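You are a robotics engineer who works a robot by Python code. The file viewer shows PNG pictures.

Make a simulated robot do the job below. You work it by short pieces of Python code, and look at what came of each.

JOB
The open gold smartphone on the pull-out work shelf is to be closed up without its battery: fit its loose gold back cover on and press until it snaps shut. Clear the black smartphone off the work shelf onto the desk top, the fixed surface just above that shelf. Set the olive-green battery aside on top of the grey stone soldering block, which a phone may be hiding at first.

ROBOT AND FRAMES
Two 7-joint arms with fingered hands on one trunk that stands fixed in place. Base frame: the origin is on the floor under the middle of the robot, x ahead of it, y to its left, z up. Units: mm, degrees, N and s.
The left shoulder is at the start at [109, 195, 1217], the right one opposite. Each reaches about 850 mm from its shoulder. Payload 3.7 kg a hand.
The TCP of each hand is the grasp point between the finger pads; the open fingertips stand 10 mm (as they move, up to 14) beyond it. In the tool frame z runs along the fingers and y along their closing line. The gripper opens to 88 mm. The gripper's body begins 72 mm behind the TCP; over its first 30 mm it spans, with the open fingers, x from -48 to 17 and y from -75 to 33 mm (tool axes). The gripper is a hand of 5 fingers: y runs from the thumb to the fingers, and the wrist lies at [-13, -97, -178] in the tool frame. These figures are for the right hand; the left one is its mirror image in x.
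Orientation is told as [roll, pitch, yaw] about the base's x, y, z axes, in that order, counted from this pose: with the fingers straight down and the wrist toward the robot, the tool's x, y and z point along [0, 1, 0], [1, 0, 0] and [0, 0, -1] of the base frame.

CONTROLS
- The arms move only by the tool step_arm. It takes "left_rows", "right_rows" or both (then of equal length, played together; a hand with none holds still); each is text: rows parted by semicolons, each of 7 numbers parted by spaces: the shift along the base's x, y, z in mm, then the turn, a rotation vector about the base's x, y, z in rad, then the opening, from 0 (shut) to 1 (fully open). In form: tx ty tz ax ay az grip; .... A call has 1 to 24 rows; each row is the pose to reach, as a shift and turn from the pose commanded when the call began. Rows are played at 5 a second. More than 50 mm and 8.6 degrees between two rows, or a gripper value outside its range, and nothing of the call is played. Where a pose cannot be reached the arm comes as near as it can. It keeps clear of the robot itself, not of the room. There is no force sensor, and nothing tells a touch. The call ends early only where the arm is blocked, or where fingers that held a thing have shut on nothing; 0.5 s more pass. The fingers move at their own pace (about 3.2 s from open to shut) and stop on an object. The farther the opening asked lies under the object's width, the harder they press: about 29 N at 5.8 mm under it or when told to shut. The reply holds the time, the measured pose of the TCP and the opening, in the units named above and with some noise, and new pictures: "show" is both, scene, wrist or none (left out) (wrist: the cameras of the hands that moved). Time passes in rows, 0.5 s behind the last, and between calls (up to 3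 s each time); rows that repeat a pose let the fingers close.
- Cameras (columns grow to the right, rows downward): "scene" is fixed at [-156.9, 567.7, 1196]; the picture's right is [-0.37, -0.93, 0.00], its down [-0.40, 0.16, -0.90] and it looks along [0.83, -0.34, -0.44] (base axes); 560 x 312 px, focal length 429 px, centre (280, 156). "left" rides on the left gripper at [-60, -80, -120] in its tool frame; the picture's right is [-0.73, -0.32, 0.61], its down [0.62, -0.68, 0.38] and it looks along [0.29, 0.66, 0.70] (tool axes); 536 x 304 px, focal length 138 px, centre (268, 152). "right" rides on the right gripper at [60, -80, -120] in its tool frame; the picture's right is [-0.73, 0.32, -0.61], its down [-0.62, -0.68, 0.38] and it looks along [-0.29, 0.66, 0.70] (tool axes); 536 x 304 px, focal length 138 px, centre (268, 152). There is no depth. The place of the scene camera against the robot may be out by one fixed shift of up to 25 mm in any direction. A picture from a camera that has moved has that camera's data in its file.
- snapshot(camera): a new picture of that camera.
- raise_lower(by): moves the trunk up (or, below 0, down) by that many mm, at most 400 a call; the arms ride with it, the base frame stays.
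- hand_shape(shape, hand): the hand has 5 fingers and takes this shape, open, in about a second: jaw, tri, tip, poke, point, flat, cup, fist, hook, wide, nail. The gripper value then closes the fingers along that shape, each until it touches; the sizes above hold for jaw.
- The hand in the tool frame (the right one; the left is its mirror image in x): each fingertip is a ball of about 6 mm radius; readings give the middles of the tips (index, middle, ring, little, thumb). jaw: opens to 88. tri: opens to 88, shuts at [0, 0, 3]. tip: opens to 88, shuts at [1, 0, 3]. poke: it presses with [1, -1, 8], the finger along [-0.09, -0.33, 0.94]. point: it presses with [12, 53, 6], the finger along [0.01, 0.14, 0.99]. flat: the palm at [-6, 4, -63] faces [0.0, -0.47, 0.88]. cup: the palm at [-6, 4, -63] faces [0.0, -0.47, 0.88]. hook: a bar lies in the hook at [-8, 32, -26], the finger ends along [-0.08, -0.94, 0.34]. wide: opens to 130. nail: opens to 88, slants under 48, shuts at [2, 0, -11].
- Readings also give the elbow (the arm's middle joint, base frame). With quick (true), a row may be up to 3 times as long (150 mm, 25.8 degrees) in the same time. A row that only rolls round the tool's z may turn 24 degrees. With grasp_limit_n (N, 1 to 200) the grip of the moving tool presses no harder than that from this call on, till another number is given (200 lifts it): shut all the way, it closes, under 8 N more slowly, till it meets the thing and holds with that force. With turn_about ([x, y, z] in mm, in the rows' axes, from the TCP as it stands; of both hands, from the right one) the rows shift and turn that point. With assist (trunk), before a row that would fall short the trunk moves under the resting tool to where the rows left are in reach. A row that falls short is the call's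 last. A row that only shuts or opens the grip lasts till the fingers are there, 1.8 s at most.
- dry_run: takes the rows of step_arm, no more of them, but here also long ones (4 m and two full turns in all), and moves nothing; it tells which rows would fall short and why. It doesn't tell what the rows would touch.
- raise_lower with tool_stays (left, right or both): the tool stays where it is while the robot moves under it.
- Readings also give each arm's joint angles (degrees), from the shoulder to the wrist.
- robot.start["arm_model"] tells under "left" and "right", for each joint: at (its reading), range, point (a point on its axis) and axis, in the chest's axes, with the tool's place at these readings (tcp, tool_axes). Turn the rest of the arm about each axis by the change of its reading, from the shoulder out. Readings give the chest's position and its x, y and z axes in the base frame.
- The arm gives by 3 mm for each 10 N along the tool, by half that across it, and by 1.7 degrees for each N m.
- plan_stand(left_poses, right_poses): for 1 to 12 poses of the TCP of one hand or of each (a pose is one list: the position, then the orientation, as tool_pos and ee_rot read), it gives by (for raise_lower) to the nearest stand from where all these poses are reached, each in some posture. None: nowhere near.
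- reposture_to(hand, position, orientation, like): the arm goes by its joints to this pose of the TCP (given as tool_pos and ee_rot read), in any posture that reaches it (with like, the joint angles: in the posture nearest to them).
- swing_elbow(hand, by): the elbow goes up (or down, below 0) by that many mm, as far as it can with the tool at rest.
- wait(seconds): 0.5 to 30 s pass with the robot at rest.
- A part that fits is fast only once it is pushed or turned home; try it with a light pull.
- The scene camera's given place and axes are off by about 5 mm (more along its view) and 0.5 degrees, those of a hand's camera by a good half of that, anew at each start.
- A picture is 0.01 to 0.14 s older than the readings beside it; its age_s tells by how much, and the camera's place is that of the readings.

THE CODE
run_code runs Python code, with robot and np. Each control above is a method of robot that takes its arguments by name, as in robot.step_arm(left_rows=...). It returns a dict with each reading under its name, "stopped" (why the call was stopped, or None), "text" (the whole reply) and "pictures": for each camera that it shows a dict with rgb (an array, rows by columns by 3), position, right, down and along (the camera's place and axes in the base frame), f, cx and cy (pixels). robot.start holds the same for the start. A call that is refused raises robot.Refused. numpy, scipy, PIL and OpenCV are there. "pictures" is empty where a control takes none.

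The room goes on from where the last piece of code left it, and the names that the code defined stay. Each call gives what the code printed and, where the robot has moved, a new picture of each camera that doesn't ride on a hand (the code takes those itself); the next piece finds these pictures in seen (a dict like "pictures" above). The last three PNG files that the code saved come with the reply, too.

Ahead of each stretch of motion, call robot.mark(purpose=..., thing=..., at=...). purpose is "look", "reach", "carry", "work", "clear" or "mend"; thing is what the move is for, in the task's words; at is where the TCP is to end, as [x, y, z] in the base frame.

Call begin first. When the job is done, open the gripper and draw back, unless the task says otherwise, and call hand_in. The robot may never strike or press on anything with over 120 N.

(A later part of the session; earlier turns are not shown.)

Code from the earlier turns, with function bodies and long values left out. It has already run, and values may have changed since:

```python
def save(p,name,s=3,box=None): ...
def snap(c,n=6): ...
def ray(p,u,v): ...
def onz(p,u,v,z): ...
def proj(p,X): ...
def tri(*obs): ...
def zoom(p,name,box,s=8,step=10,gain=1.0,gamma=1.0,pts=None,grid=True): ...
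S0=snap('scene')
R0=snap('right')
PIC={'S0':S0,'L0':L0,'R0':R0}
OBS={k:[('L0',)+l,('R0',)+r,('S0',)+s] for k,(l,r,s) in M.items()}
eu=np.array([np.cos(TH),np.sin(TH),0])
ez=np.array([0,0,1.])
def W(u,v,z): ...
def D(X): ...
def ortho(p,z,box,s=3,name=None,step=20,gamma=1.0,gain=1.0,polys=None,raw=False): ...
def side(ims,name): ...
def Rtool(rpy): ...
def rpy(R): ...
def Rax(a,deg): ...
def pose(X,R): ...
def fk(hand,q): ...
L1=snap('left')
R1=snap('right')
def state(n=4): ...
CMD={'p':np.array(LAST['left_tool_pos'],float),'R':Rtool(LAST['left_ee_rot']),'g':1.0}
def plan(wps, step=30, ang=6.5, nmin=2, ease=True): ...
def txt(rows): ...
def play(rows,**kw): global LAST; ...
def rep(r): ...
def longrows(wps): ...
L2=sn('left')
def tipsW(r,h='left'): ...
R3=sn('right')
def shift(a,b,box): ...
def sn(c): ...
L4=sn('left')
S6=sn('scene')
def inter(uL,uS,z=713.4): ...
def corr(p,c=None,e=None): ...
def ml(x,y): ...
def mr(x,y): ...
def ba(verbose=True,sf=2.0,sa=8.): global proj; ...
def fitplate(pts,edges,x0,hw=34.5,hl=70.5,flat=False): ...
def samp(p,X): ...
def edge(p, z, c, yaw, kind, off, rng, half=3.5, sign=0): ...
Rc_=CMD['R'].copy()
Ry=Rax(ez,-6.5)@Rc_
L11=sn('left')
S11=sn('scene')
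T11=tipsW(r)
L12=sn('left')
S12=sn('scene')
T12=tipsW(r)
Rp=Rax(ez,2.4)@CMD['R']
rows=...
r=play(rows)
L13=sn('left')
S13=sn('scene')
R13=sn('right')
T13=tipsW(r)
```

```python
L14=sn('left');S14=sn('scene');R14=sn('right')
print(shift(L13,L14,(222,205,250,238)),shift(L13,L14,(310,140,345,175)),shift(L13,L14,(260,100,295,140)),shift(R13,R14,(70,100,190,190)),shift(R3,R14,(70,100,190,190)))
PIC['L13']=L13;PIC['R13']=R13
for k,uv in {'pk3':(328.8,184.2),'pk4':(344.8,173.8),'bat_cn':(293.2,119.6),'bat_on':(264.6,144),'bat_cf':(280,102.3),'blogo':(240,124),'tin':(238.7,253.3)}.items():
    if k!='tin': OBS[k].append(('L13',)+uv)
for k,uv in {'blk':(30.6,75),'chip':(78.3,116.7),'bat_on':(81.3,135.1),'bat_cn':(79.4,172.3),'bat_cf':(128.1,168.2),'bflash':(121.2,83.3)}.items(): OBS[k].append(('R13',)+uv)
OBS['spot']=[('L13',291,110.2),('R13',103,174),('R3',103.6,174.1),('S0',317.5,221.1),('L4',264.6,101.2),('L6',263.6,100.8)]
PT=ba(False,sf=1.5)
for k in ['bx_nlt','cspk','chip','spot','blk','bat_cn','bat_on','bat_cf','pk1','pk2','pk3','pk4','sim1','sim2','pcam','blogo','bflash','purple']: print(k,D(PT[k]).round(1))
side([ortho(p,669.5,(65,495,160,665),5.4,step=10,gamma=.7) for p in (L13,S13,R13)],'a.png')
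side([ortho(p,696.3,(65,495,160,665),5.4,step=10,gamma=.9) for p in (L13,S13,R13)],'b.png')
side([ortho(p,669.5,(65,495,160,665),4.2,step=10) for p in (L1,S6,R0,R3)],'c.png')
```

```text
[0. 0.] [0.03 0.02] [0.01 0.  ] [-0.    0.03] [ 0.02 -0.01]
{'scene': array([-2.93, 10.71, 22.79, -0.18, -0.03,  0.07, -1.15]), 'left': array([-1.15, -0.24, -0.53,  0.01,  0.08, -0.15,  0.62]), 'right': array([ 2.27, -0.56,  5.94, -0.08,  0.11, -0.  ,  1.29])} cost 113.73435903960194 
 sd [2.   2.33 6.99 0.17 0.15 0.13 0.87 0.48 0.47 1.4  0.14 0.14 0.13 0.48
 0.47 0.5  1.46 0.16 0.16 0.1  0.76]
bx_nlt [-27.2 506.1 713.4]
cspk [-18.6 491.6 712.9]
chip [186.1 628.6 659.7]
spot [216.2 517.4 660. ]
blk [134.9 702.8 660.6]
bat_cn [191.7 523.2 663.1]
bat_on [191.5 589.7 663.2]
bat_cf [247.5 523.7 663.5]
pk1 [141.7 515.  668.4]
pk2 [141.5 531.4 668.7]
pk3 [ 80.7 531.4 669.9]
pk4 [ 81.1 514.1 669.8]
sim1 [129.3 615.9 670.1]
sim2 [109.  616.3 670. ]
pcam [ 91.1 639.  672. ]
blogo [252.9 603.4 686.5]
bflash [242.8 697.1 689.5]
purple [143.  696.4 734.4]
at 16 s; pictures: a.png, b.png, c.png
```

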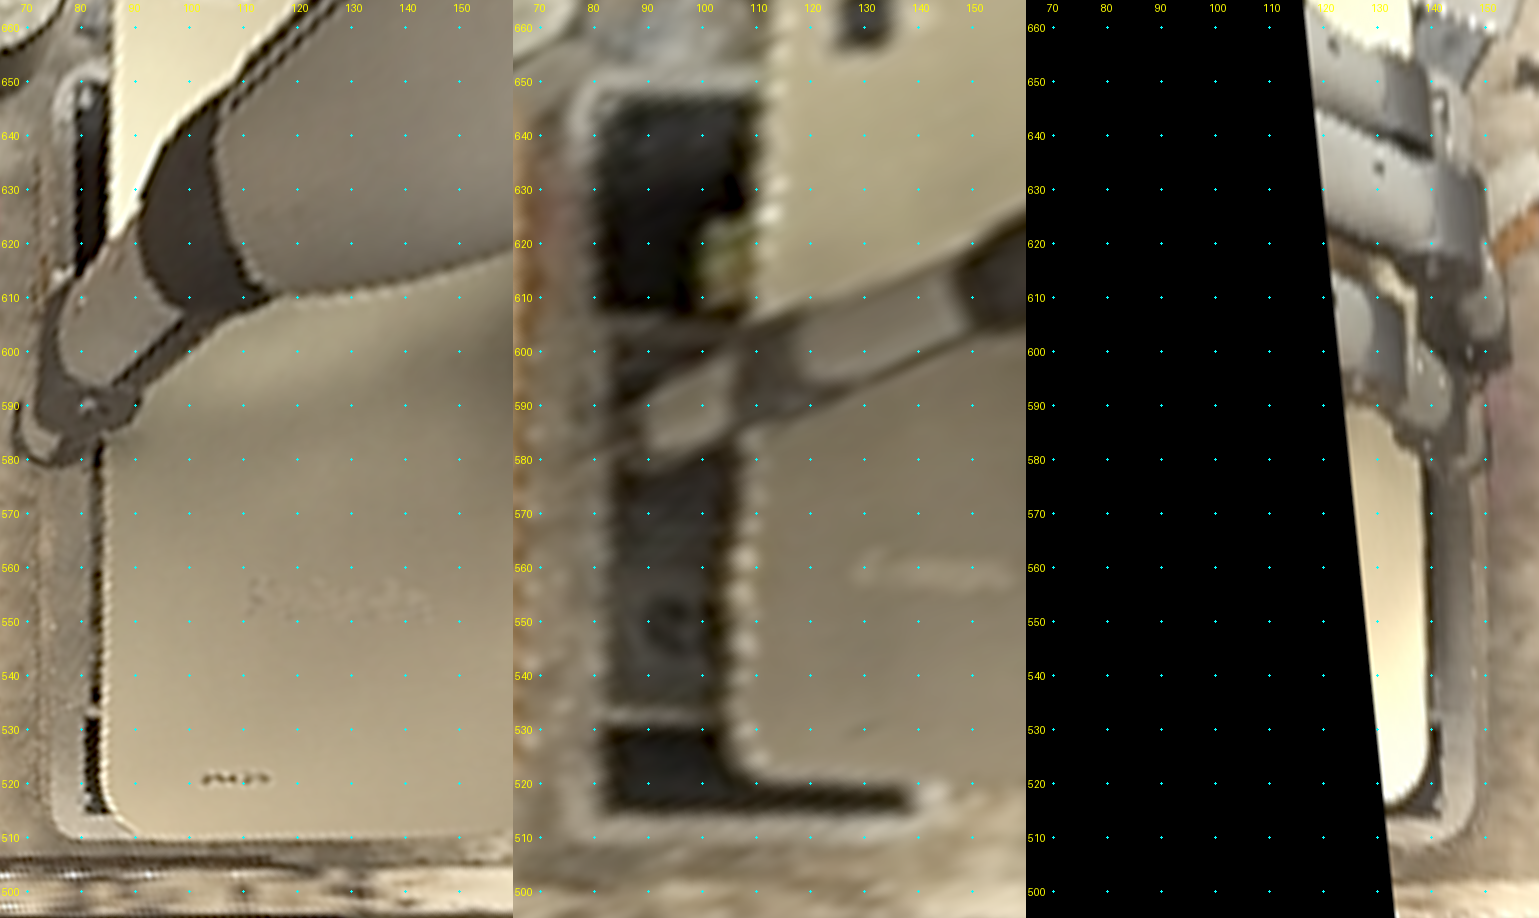

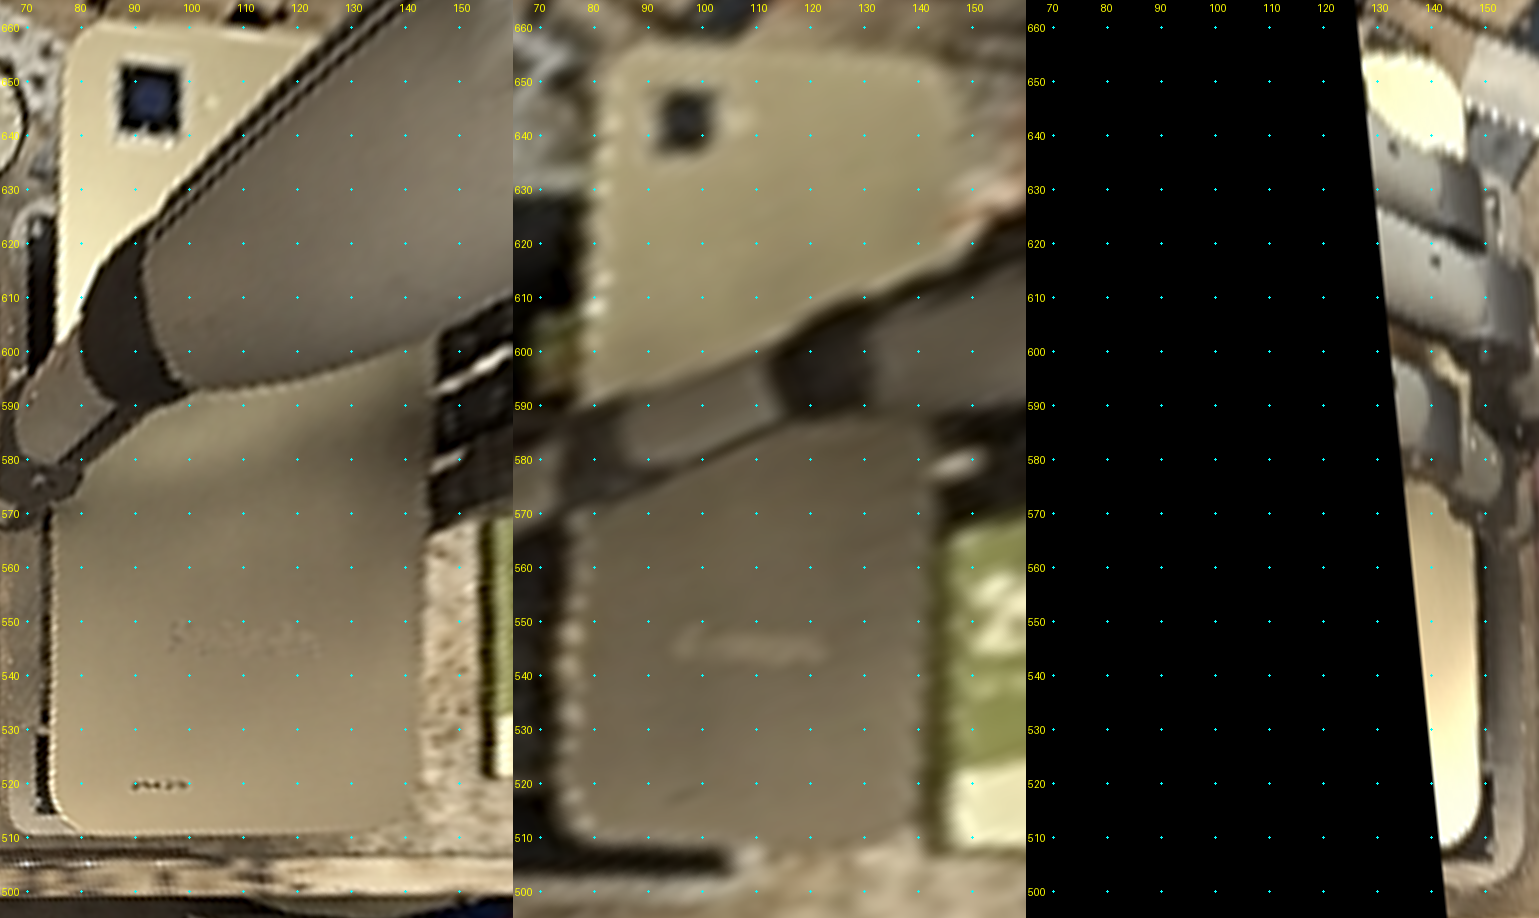

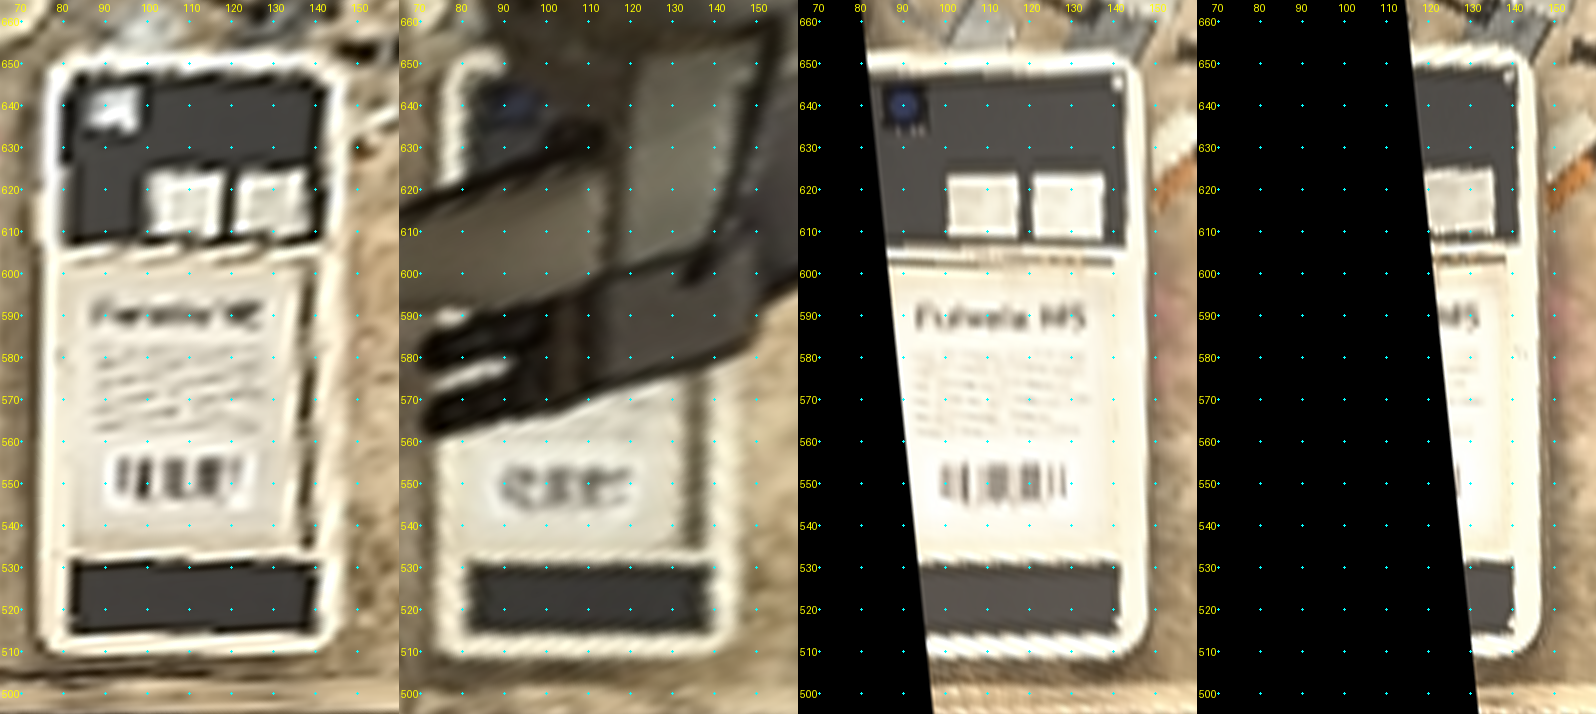

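```python
def epts(p,z,kind,lst,half=2.5,sign=0):
    out=[]
    for off,a,b in lst:
        e=edge(p,z,(0,0),0,kind,off,(a,b),half,sign); m=(a+b)/2
        out.append(proj(p,W(e,m,z) if kind=='x' else W(m,e,z))); print((e,m),end=' ')
    print();return out
a,b,c_=corr(L13),corr(S13),corr(R13);z=696.3
pp=lambda p,u,v:proj(p,W(u,v,z))
E=[(a,'l',epts(a,z,'x',[(74.5,520,528),(74.5,535,550),(74.5,552,567),(75.8,607,620),(76.8,630,650)],sign=1)),
(a,'r',epts(a,z,'x',[(143,525,545),(143.5,545,565),(145,568,576),(145.5,583,591)])),
(a,'n',epts(a,z,'y',[(511,85,100),(511,100,115),(511,115,130)],sign=1)),
(a,'f',epts(a,z,'y',[(660,108,118)],sign=-1)),
(b,'l',epts(b,z,'x',[(73,520,540),(74.5,540,560),(78,600,625)],sign=1)),
(b,'n',epts(b,z,'y',[(508,83,100)],sign=1)),
(c_,'r',epts(c_,z,'x',[(149,518,540),(148.5,540,565),(146,637,646)],sign=-1)),
(c_,'f',epts(c_,z,'y',[(655,129,137)],sign=-1))]
Rcv,tcv=fitplate([(a,(-14.5,-61.5),pp(a,94.5,519.7)),(a,(-19.3,58),pp(a,92.6,646.5)),(b,(-19.3,58),pp(b,96.8,642.8))],E,[110,582,696,3,0,0],hw=34.7,hl=70.6)
print('tips in cover frame',((T13-tcv)@Rcv).round(1))
z=669.5
print('phone L13');epts(a,z,'x',[(80.5,519,531),(79,616,644)],sign=-1);epts(a,z,'x',[(75,518,560),(75,636,646)],2);epts(a,z,'y',[(510,82,88)]);epts(a,z,'y',[(514.5,81.5,84)],2,-1);epts(a,z,'y',[(649.5,81,84)],2,1)
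for nm,p in (('L1',L1),('S0',S0),('R0',R0),('R3',R3),('L2',L2),('L4',L4)):
    p=corr(p);print(nm)
    if nm[0]!='R': epts(p,z,'x',[(81,517,529),(80,610,640)],sign=-1)
    epts(p,z,'x',[(141,520,529),(141,627,642)],sign=1);epts(p,z,'y',[(514.5,131 if nm=='R3' else 100,137)],sign=-1);epts(p,z,'y',[(648,120,135)],sign=1)
```

```text
(74.1, 524.0) (74.5, 542.5) (74.6, 559.5) (75.6, 613.5) (76.3, 640.0) 
(143.3, 535.0) (143.9, 555.0) (144.4, 572.0) (145.5, 587.0) 
(510.3, 92.5) (510.4, 107.5) (510.7, 122.5) 
(659.9, 113.0) 
(73.6, 530.0) (74.3, 550.0) (78.4, 612.5) 
(508.3, 91.5) 
(148.8, 529.0) (148.3, 552.5) (146.1, 641.5) 
(654.9, 133.0) 
fit [1.113e+02 5.815e+02 6.951e+02 4.700e+00 4.000e-01 4.000e-01] rms 1.04
tips in cover frame [[ 37.6  -9.4  -5. ]
 [ 37.7   5.   -4.2]
 [ 38.5  18.4  -2.3]
 [ 34.5  32.1   8. ]
 [-41.6  -7.5  -4. ]]
phone L13
(80.7, 525.0) (78.7, 630.0) 
(73.5, 539.0) (74.8, 641.0) 
(509.6, 85.0) 
(514.1, 82.75) 
(650.2, 82.5) 
L1
(81.3, 523.0) (79.2, 625.0) 
(140.7, 524.5) (142.6, 634.5) 
(514.2, 118.5) 
(648.1, 127.5) 
S0
(81.5, 523.0) (80.3, 625.0) 
(139.4, 524.5) (142.6, 634.5) 
(513.9, 118.5) 
(647.8, 127.5) 
R0
(141.7, 524.5) (142.9, 634.5) 
(513.7, 118.5) 
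(647.6, 127.5) 
R3
(140.5, 524.5) (141.4, 634.5) 
(513.9, 134.0) 
(649.3, 127.5) 
L2
(81.2, 523.0) (79.5, 625.0) 
(139.8, 524.5) (143.5, 634.5) 
(514.1, 118.5) 
(646.4, 127.5) 
L4
(81.1, 523.0) (78.5, 625.0) 
(140.2, 524.5) (142.9, 634.5) 
(514.4, 118.5) 
(650.0, 127.5)
at 16 s; pictures: none, as the robot has not moved
```

```python
del PIC['R3'];PIC['R1']=R1;R1['sig']=3
for k in OBS: OBS[k]=[(('R1',o[1]+.31,o[2]+.48) if o[0]=='R3' else o) for o in OBS[k]]
PT=ba(False,sf=1.5)
for k in ['cspk','chip','spot','blk','bat_cn','bat_on','bat_cf','pk1','pk2','pk3','pk4','sim1','sim2','pcam','blogo','bflash','purple']: print(k,D(PT[k]).round(1))
mp={id(a):corr(L13),id(b):corr(S13),id(c_):corr(R13)}
z=696.3
PTS=[(a,(-14.5,-61.5),pp(a,94.5,519.7)),(a,(-19.3,58),pp(a,92.6,646.5)),(b,(-19.3,58),pp(b,96.8,642.8))]
Rcv,tcv=fitplate([(mp[id(p)],m,uv) for p,m,uv in PTS],[(mp[id(p)],m,uv) for p,m,uv in E],[110,582,696,3,0,0],hw=34.7,hl=70.6)
Rcv2,tcv2=fitplate([(mp[id(p)],m,uv) for p,m,uv in PTS],[(mp[id(p)],m,uv) for p,m,uv in E[:6]],[110,582,696,3,0,0],hw=34.7,hl=70.6)
Rcv3,tcv3=fitplate([(mp[id(p)],m,uv) for p,m,uv in PTS[:2]],[(mp[id(p)],m,uv) for p,m,uv in E[:4]],[110,582,696,3,0,0],hw=34.7,hl=70.6)
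dR=Rax(eu,-4.4)
goal=W(110.7,581.1,676)
ptgt=goal+dR@(CMD['p']-tcv2)
print(D(ptgt))
if np.linalg.norm((ptgt-CMD['p'])[:2])<3:
    robot.mark(purpose='carry',thing='gold back cover',at=[float(x) for x in (ptgt-[0,0,5]).round()])
    r=play(plan([(ptgt,dR@CMD['R'],None)],step=7))
    L15=sn('left');S15=sn('scene');R15=sn('right');T15=tipsW(r);print(D(T15).round(1),D(L15['position']))
    zoom(corr(L15),'l.png',(210,90,370,260),8,gamma=.8)
    side([ortho(p,676,(65,495,160,665),5.4,step=10,gamma=.8) for p in (L15,S15,dict(R13,rgb=R15['rgb']))],'b.png')
```

```text
{'scene': array([-3.010e+00,  1.174e+01,  2.273e+01, -9.000e-02, -1.000e-02,
        1.200e-01, -1.230e+00]), 'left': array([-0.96, -0.28,  0.05,  0.03,  0.03, -0.12,  0.27]), 'right': array([ 2.08, -0.7 ,  6.45, -0.13,  0.16, -0.02,  1.1 ])} cost 106.47603931590115 
 sd [2.01 2.33 7.02 0.17 0.15 0.13 0.87 0.48 0.47 1.38 0.14 0.14 0.12 0.48
 0.48 0.51 1.44 0.17 0.16 0.11 0.76]
cspk [-18.5 491.5 712.8]
chip [186.1 628.3 660.1]
spot [216.2 517.1 660.2]
blk [134.9 702.7 661.1]
bat_cn [191.7 523.  663.3]
bat_on [191.5 589.4 663.5]
bat_cf [247.5 523.4 663.8]
pk1 [141.6 514.7 668.6]
pk2 [141.4 531.2 668.9]
pk3 [ 80.8 531.3 669.9]
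pk4 [ 81.2 514.  669.7]
sim1 [129.2 615.7 670.5]
sim2 [109.  616.2 670.3]
pcam [ 91.1 638.8 672.3]
blogo [252.9 603.1 686.9]
bflash [242.8 696.8 690.1]
purple [142.8 696.1 735.2]
fit [1.114e+02 5.813e+02 6.952e+02 4.700e+00 4.000e-01 4.000e-01] rms 1.02
fit [1.090e+02 5.808e+02 6.986e+02 4.100e+00 5.000e-01 6.000e-01] rms 0.25
fit [ 1.083e+02  5.809e+02  7.000e+02  2.600e+00  1.900e+00 -1.000e-01] rms 0.13
[110.96610775 575.67299592 671.819317  ]
t 16.8 stop None uvz [110.  576.2 672.4] cmd [111.  575.7 671.8] rot [-4.6, 0.2, -42.9] cmd [ -4.4   0.4 -42.8] w 71.2
  q [-47.4, 105.4, 19.1, 109.9, 15.2, 2.8, 55.9] elbow [-154.  570. 1106.] tips [[-4.7, 39.4, 4.9], [9.6, 40.0, 2.9], [22.8, 41.2, 0.0], [35.7, 37.6, -11.5], [0.7, -41.1, 2.9]]
[[149.5 572.6 667.8]
 [149.6 587.  668.6]
 [150.3 600.4 670.4]
 [146.2 614.1 680.9]
 [ 68.9 575.2 669.6]] [ 32.52691193 523.11759672 796.8       ]
at 17 s; pictures: scene, l.png, b.png
```

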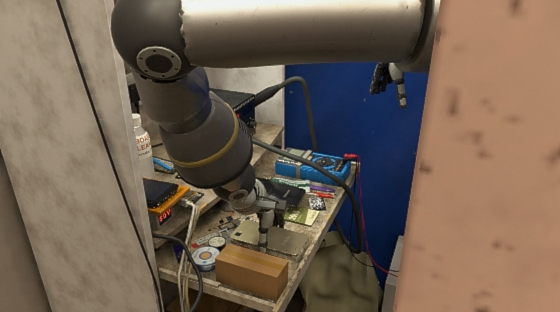

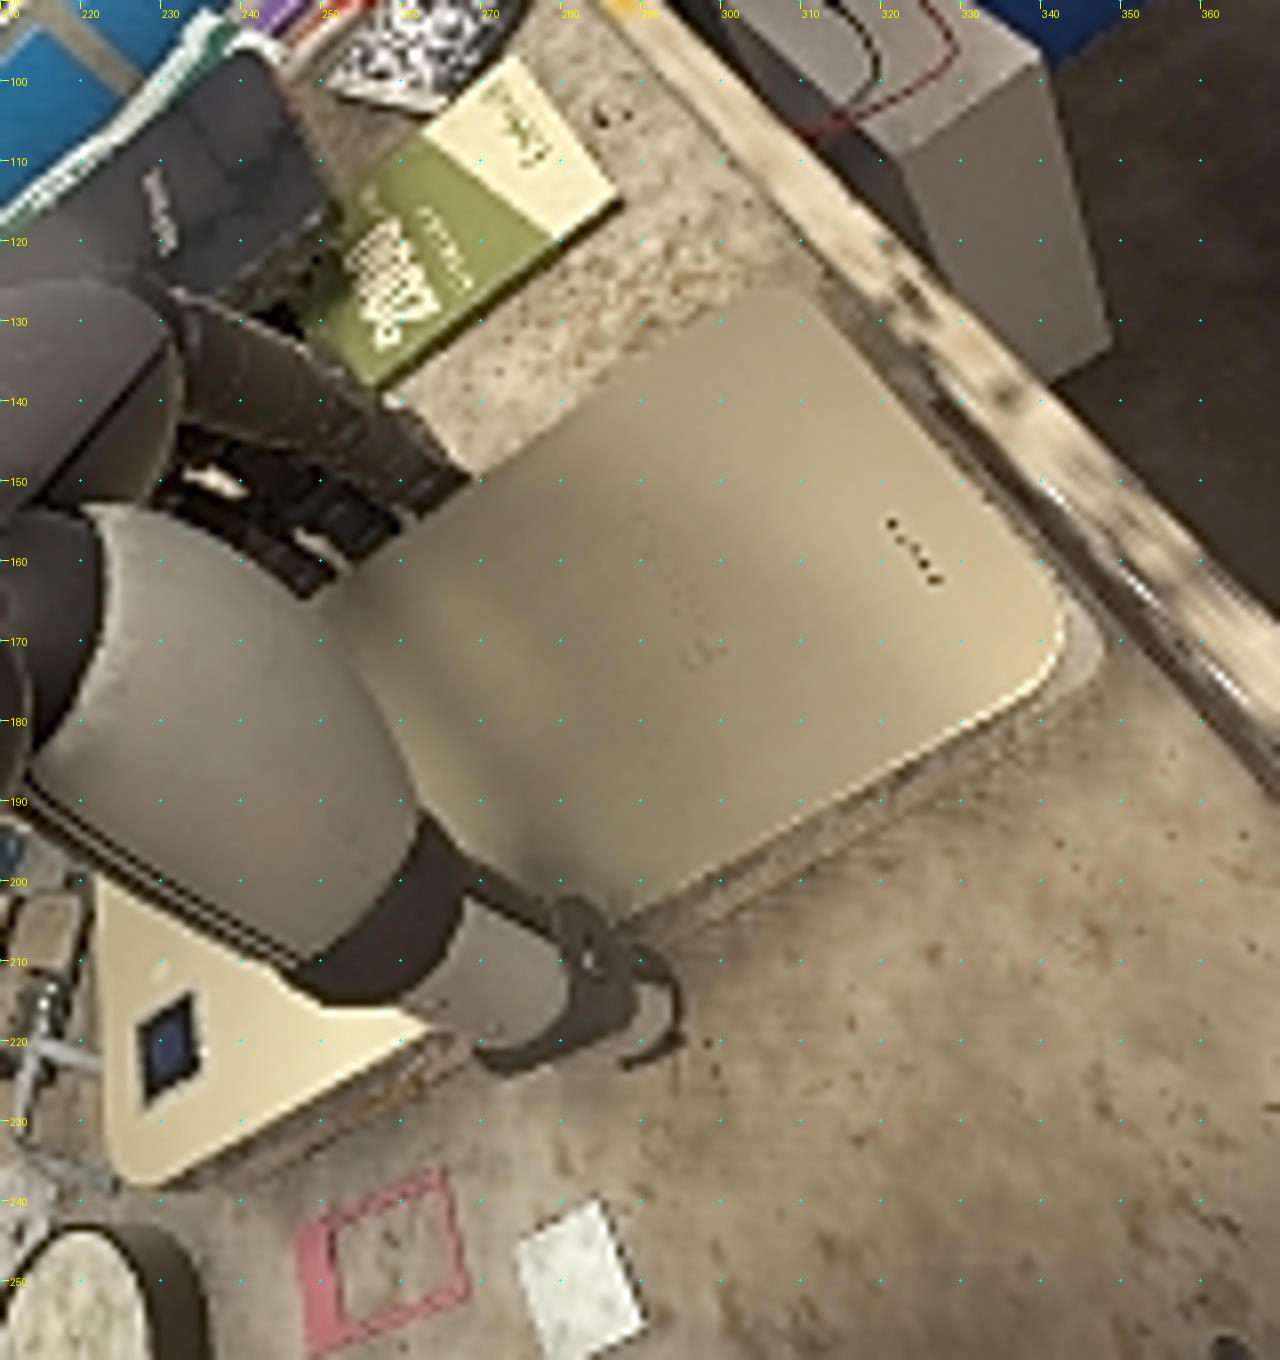

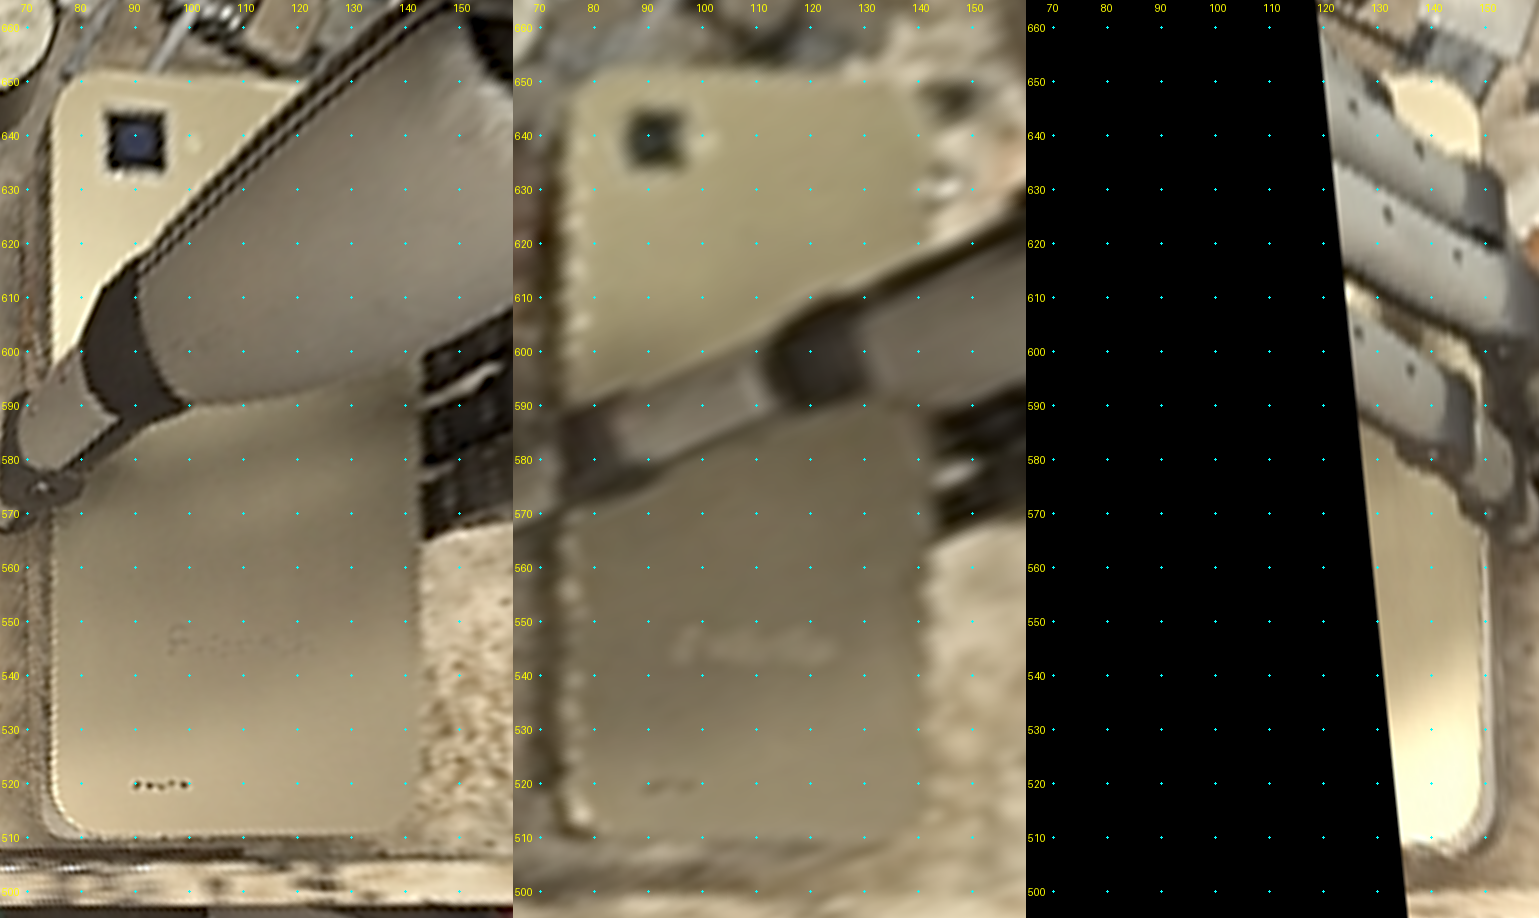

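```python
PIC['L15']=L15
for k,uv in {'bat_cn':(287.5,114.3),'bat_on':(256.3,137.8),'bat_cf':(274.5,96.8),'blogo':(230,116.3),'spot':(285.2,105)}.items(): OBS[k].append(('L15',)+uv)
OBS['wsq']=[('L13',294.4,246),('L15',282.5,249.8)]
OBS['pq1']=[('L13',278.8,233.5),('L15',265.6,235.8)]
OBS['pq2']=[('L13',282.7,247.7),('L15',268.8,251.7)]
OBS['pq3']=[('L13',262.6,239.8),('L15',246.8,243.3)]
PT=ba(False,sf=1.5);print(L15['e'].round(2),L13['e'].round(2))
for k in ['wsq','pq1','pq2','pq3','spot','pk3','pk4','pcam']: print(k,D(PT[k]).round(1))
R15c=dict(R13,rgb=R15['rgb']);R3c=dict(R13,rgb=R3['rgb'])
print(shift(R13,R15,(60,100,130,190)))
side([ortho(L13,669.8,(64,502,104,552),10,step=5,gamma=.8),ortho(L15,669.8,(64,502,104,552),10,step=5,gamma=.8),ortho(L15,676,(64,502,104,552),10,step=5,gamma=.8),ortho(L15,676,(64,612,104,662),10,step=5,gamma=.8)],'a.png')
side([ortho(p,669.8,(125,502,160,572),10,step=5,gamma=1.2) for p in (R3c,R13,R15c,R0)],'b.png')
side([ortho(S0,669.8,(65,495,160,665),5.4,step=10),ortho(S15,676,(65,495,160,665),5.4,step=10),ortho(S0,712.5,(65-115,495-28,160-115,665-28),5.4,step=10)],'c.png')
```

```text
{'scene': array([-3.63, 10.73, 24.18, -0.18,  0.04,  0.09, -1.42]), 'left': array([-1.18, -0.33, -0.39,  0.02,  0.1 , -0.11,  0.42]), 'right': array([ 2.18, -0.77,  5.85, -0.15,  0.16, -0.05,  1.49])} cost 141.50470568891063 
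 sd [1.98 2.27 7.03 0.17 0.14 0.13 0.87 0.47 0.46 1.38 0.13 0.14 0.12 0.48
 0.47 0.5  1.44 0.17 0.16 0.11 0.75]
[-0.71  0.04 -0.36  0.02 -0.04 -0.  ] [ 0.61  0.04 -0.   -0.1  -0.   -0.02]
wsq [ 42.8 573.8 704.8]
pq1 [ 64.1 610.  662.3]
pq2 [ 45.7 586.9 700.2]
pq3 [ 67.1 637.7 658.7]
spot [216.5 517.  659.4]
pk3 [ 80.7 531.1 669.8]
pk4 [ 81.  513.8 669.6]
pcam [ 91.2 638.7 671.8]
[ 0.04 -0.1 ]
at 17 s; pictures: a.png, b.png, c.png
```

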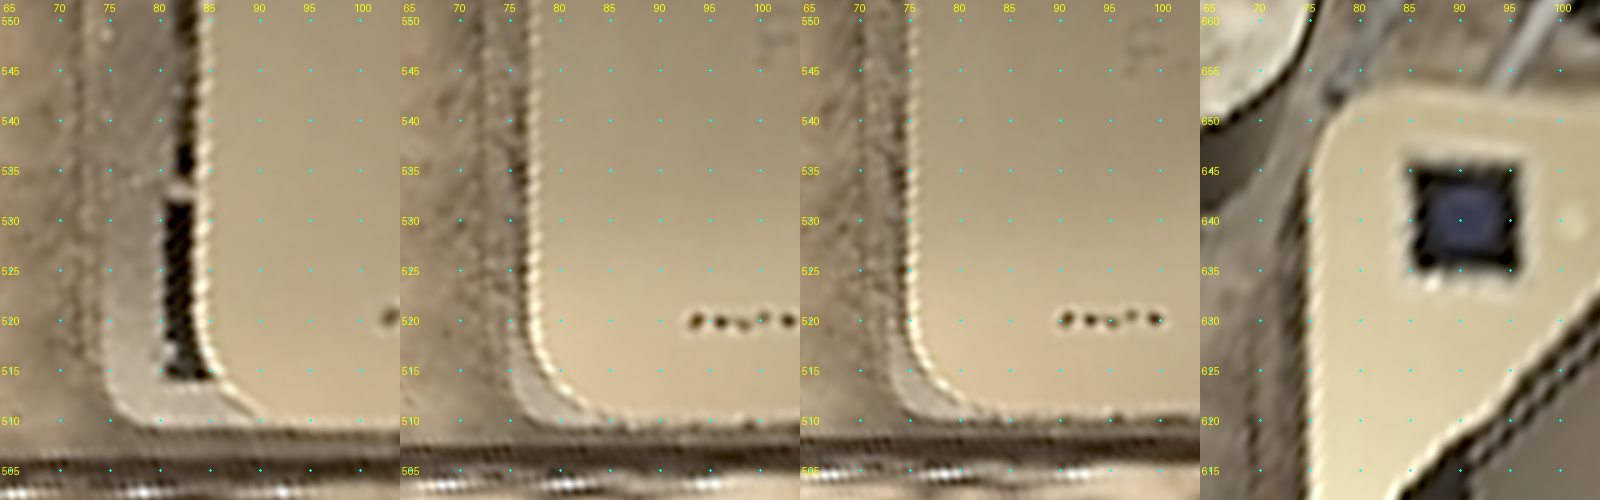

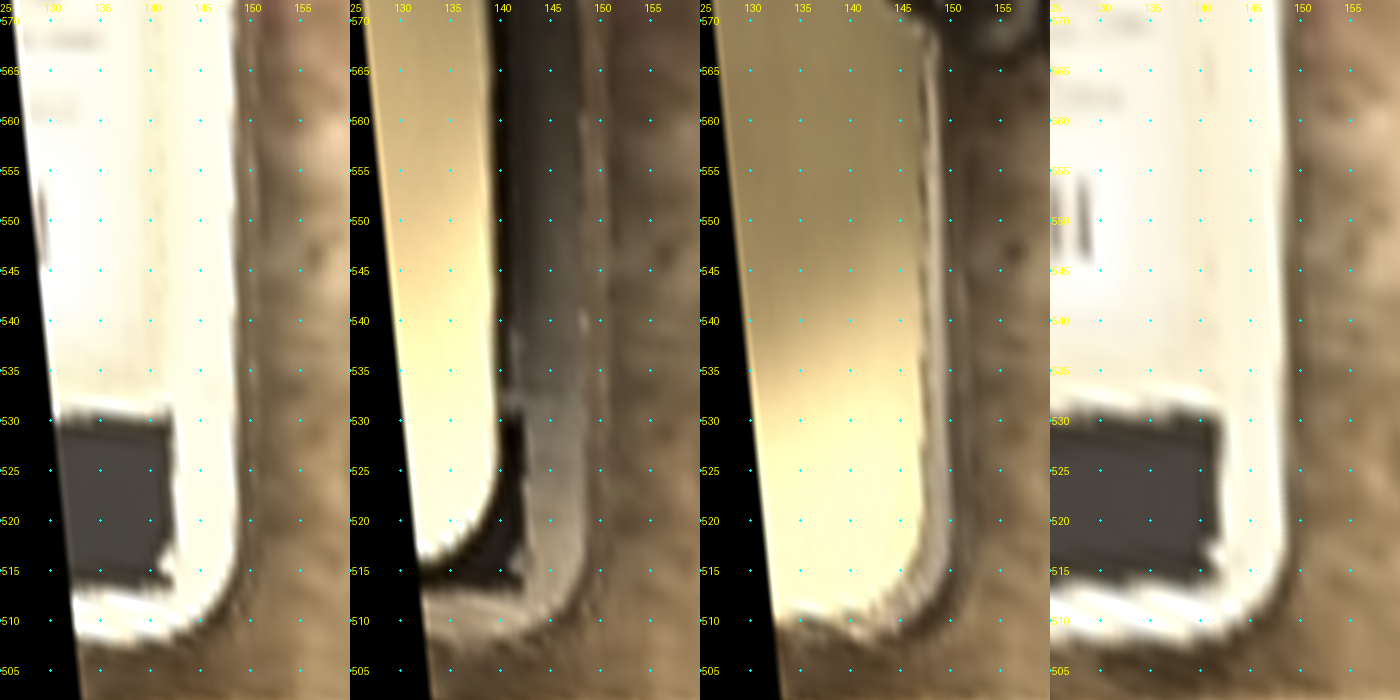

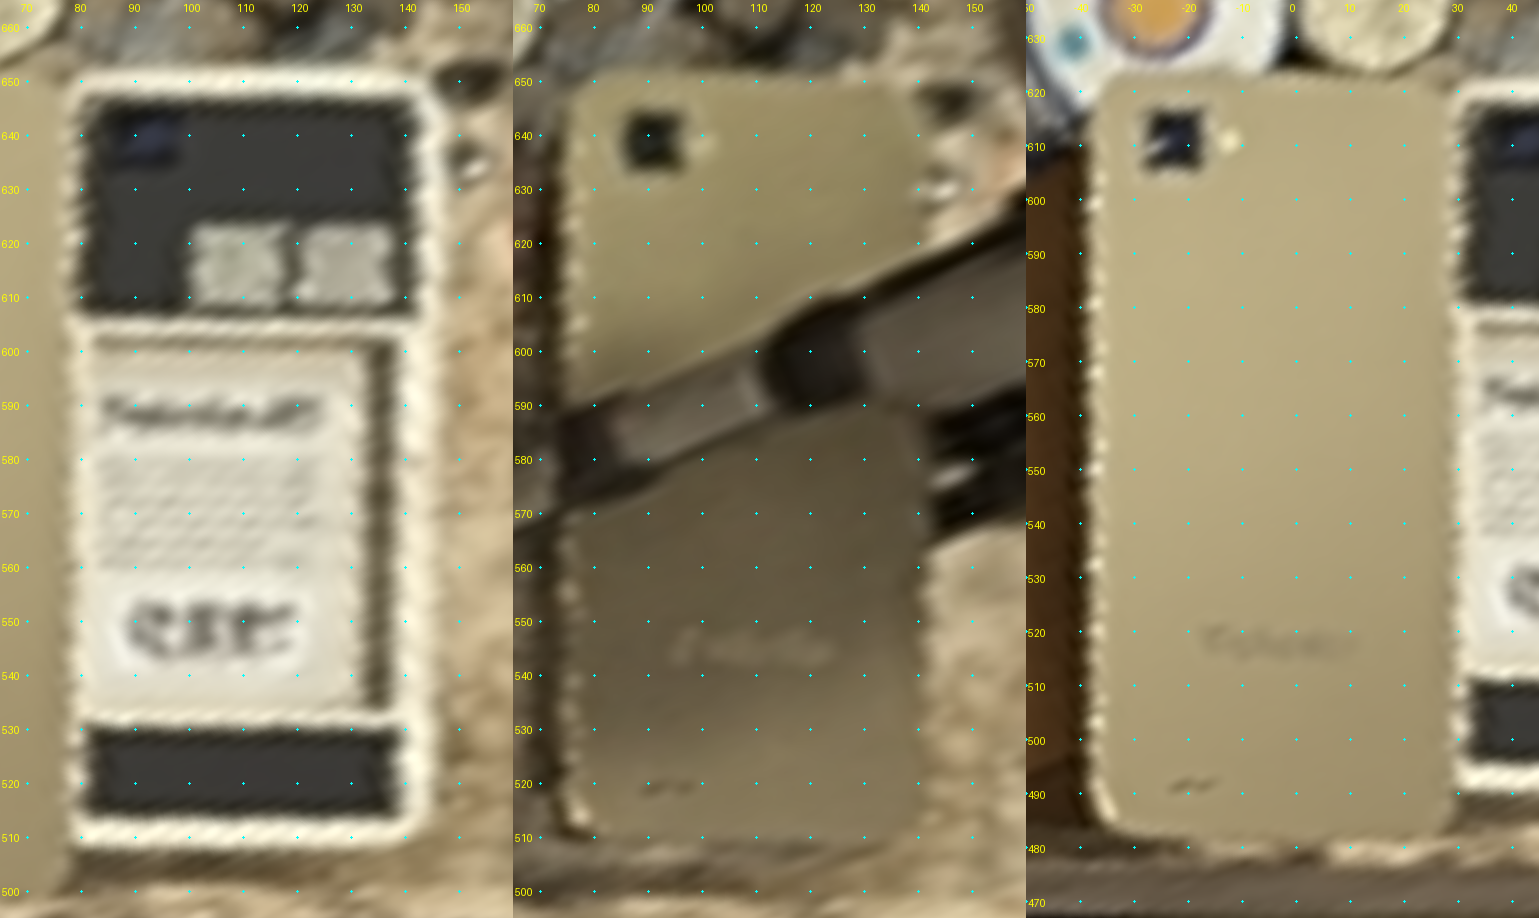

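```python
for k in ['wsq','pq1','pq2','pq3']: del OBS[k]
d=W(.3,-.5,-3.6)
robot.mark(purpose='carry',thing='gold back cover',at=[float(x) for x in (CMD['p']+d).round()])
r=play(np.array([np.r_[d*.6,0,0,0,.745],np.r_[d,0,0,0,.745],np.r_[d,0,0,0,.78],np.r_[d,0,0,0,.9]]))
L16=sn('left');S16=sn('scene');R16=sn('right');T16=tipsW(r);print(D(T16).round(1),D(L16['position']))
zoom(corr(L16),'l.png',(210,90,370,260),8,gamma=.8)
side([ortho(p,671.3,(65,495,160,665),5.4,step=10,gamma=.8) for p in (L16,S16,dict(R13,rgb=R16['rgb']))],'b.png')
```

```text
t 18.9 stop None uvz [112.4 576.9 668.6] cmd [111.3 575.2 668.2] rot [-4.3, -0.3, -42.9] cmd [ -4.4   0.4 -42.8] w 77.2
  q [-50.1, 104.8, 21.9, 109.5, 15.0, 2.8, 55.2] elbow [-157.  573. 1104.] tips [[-4.6, 41.7, 4.8], [9.2, 46.1, 2.4], [22.9, 45.1, 0.3], [34.5, 38.5, -10.7], [0.1, -46.0, 1.9]]
[[154.2 573.5 664.4]
 [158.1 587.6 665.8]
 [156.6 601.4 666.8]
 [149.5 613.5 676.9]
 [ 66.4 575.2 666.5]] [ 32.17335854 522.76404333 794.        ]
at 19 s; pictures: scene, l.png, b.png
```

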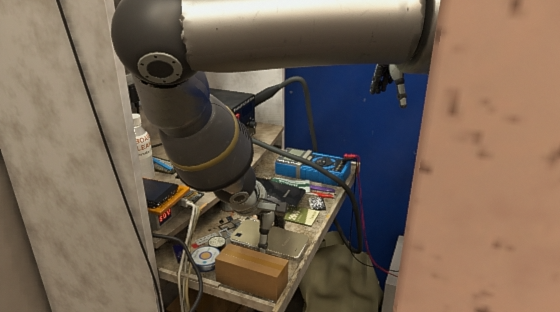

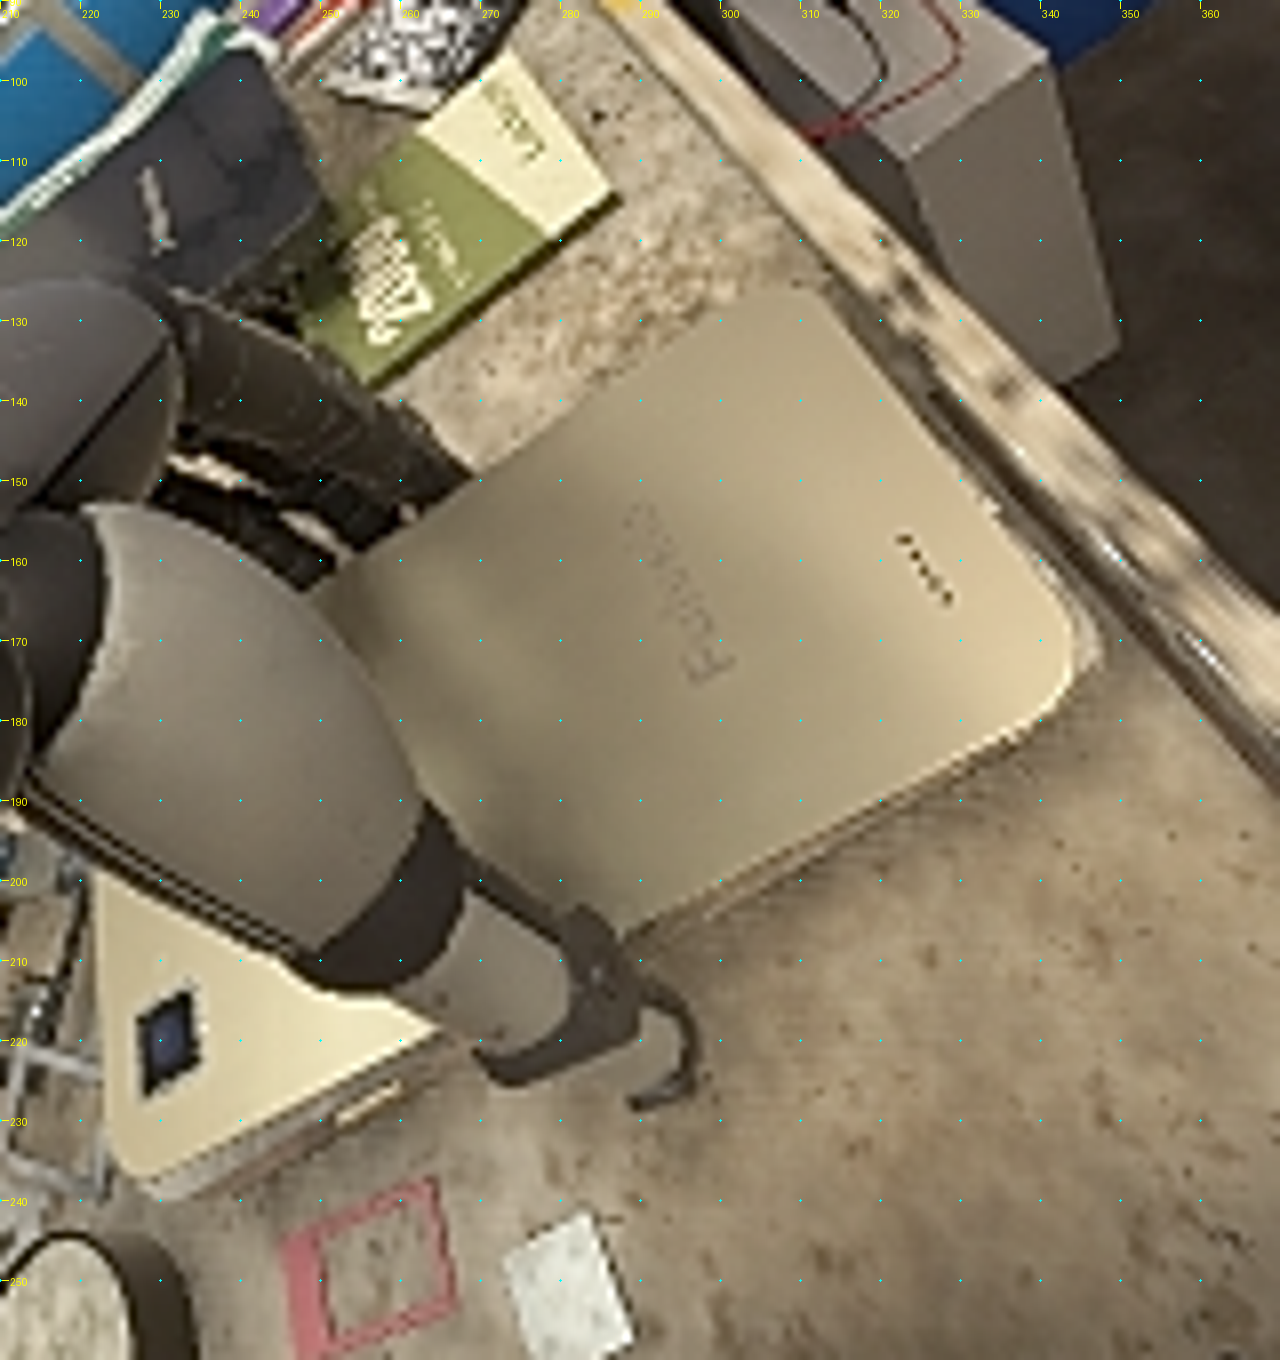

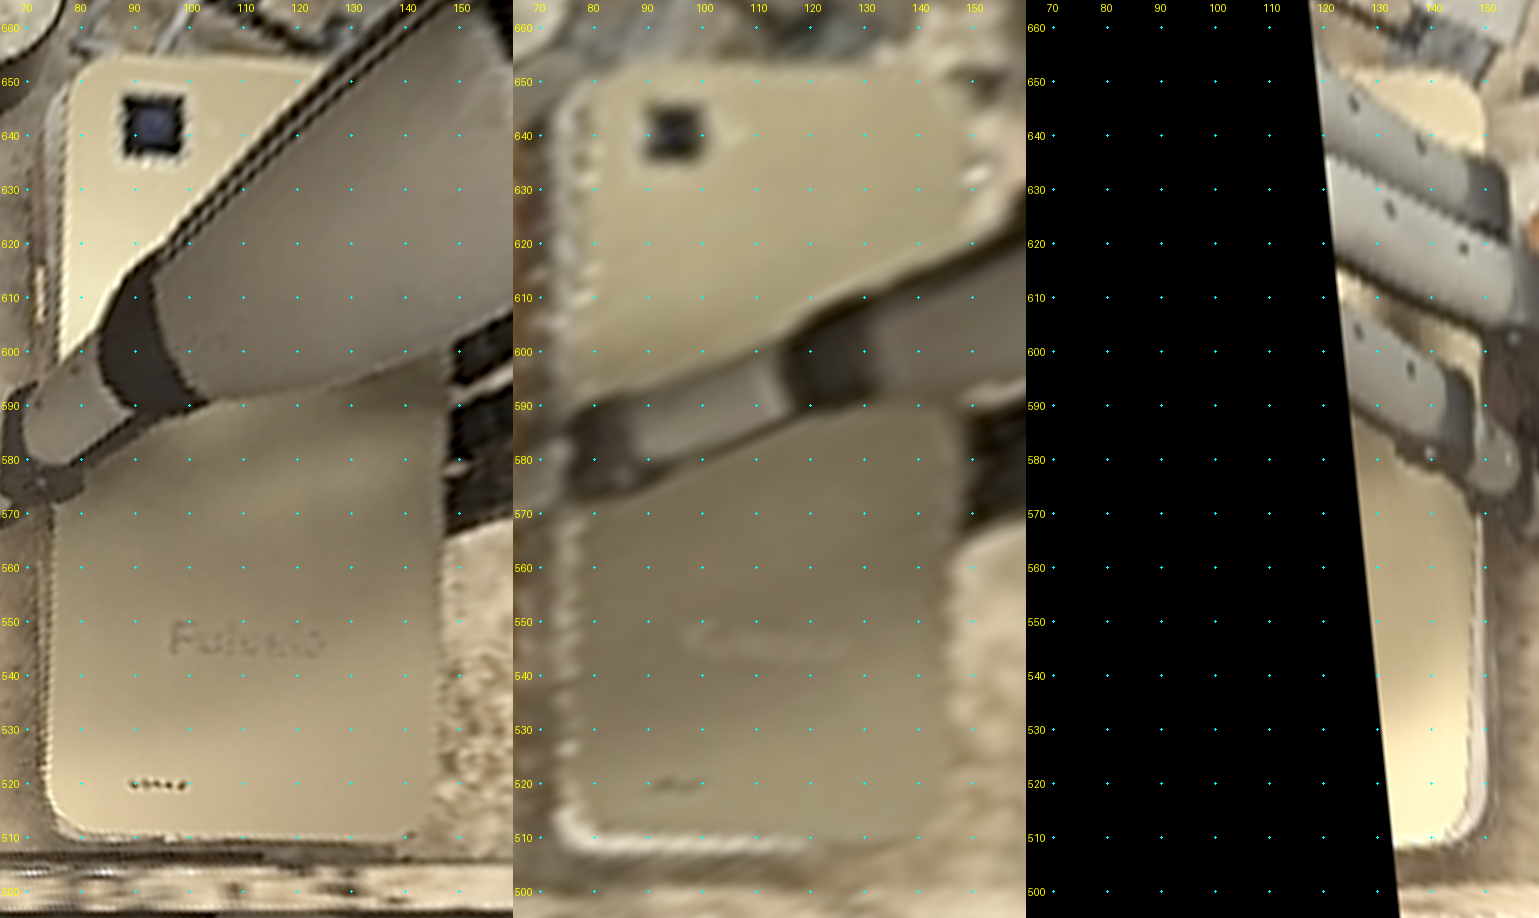

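```python
robot.mark(purpose='work',thing='gold back cover',at=[float(x) for x in W(111,578.5,680).round()])
p0=CMD['p']
def row(u,v,z,g,rv=(0,0,0)): return np.r_[W(u,v,z)-CMD['p'],rv,g]
rows=np.array([row(111.2,575.5,677,.9),row(111,577,685,.88),row(111,578.5,688,.8),row(111,578.5,688,.52),row(111,578.5,683,.52),row(111,578.5,679,.52),row(111,578.5,675.5,.52),row(111,578.5,672,.52)])
r=play(rows,grasp_limit_n=200)
L17=sn('left');S17=sn('scene');R17=sn('right');T17=tipsW(r);print(D(T17).round(1),D(L17['position']))
zoom(corr(L17),'l.png',(210,90,370,260),8,gamma=.8)
side([ortho(p,671.3,(65,495,160,665),5.4,step=10,gamma=.8) for p in (L17,S17,dict(R13,rgb=R17['rgb']))],'b.png')
```

```text
t 22.2 stop None uvz [113.3 578.9 680.7] cmd [111.  578.5 672. ] rot [-4.1, 0.0, -42.9] cmd [ -4.4   0.4 -42.8] w 47.2
  q [-44.1, 106.0, 16.5, 110.3, 15.6, 2.9, 56.3] elbow [-151.  575. 1114.] tips [[-5.5, 29.0, 2.7], [9.5, 27.6, 2.1], [23.1, 29.2, 0.1], [35.5, 31.6, -11.1], [-0.1, -31.6, 2.6]]
[[142.5 574.3 678.4]
 [140.6 589.2 677.9]
 [141.7 603.  678.9]
 [143.6 616.2 689.2]
 [ 81.8 577.5 678.1]] [ 36.13315652 524.31967825 805.5       ]
at 23 s; pictures: scene, l.png, b.png
```

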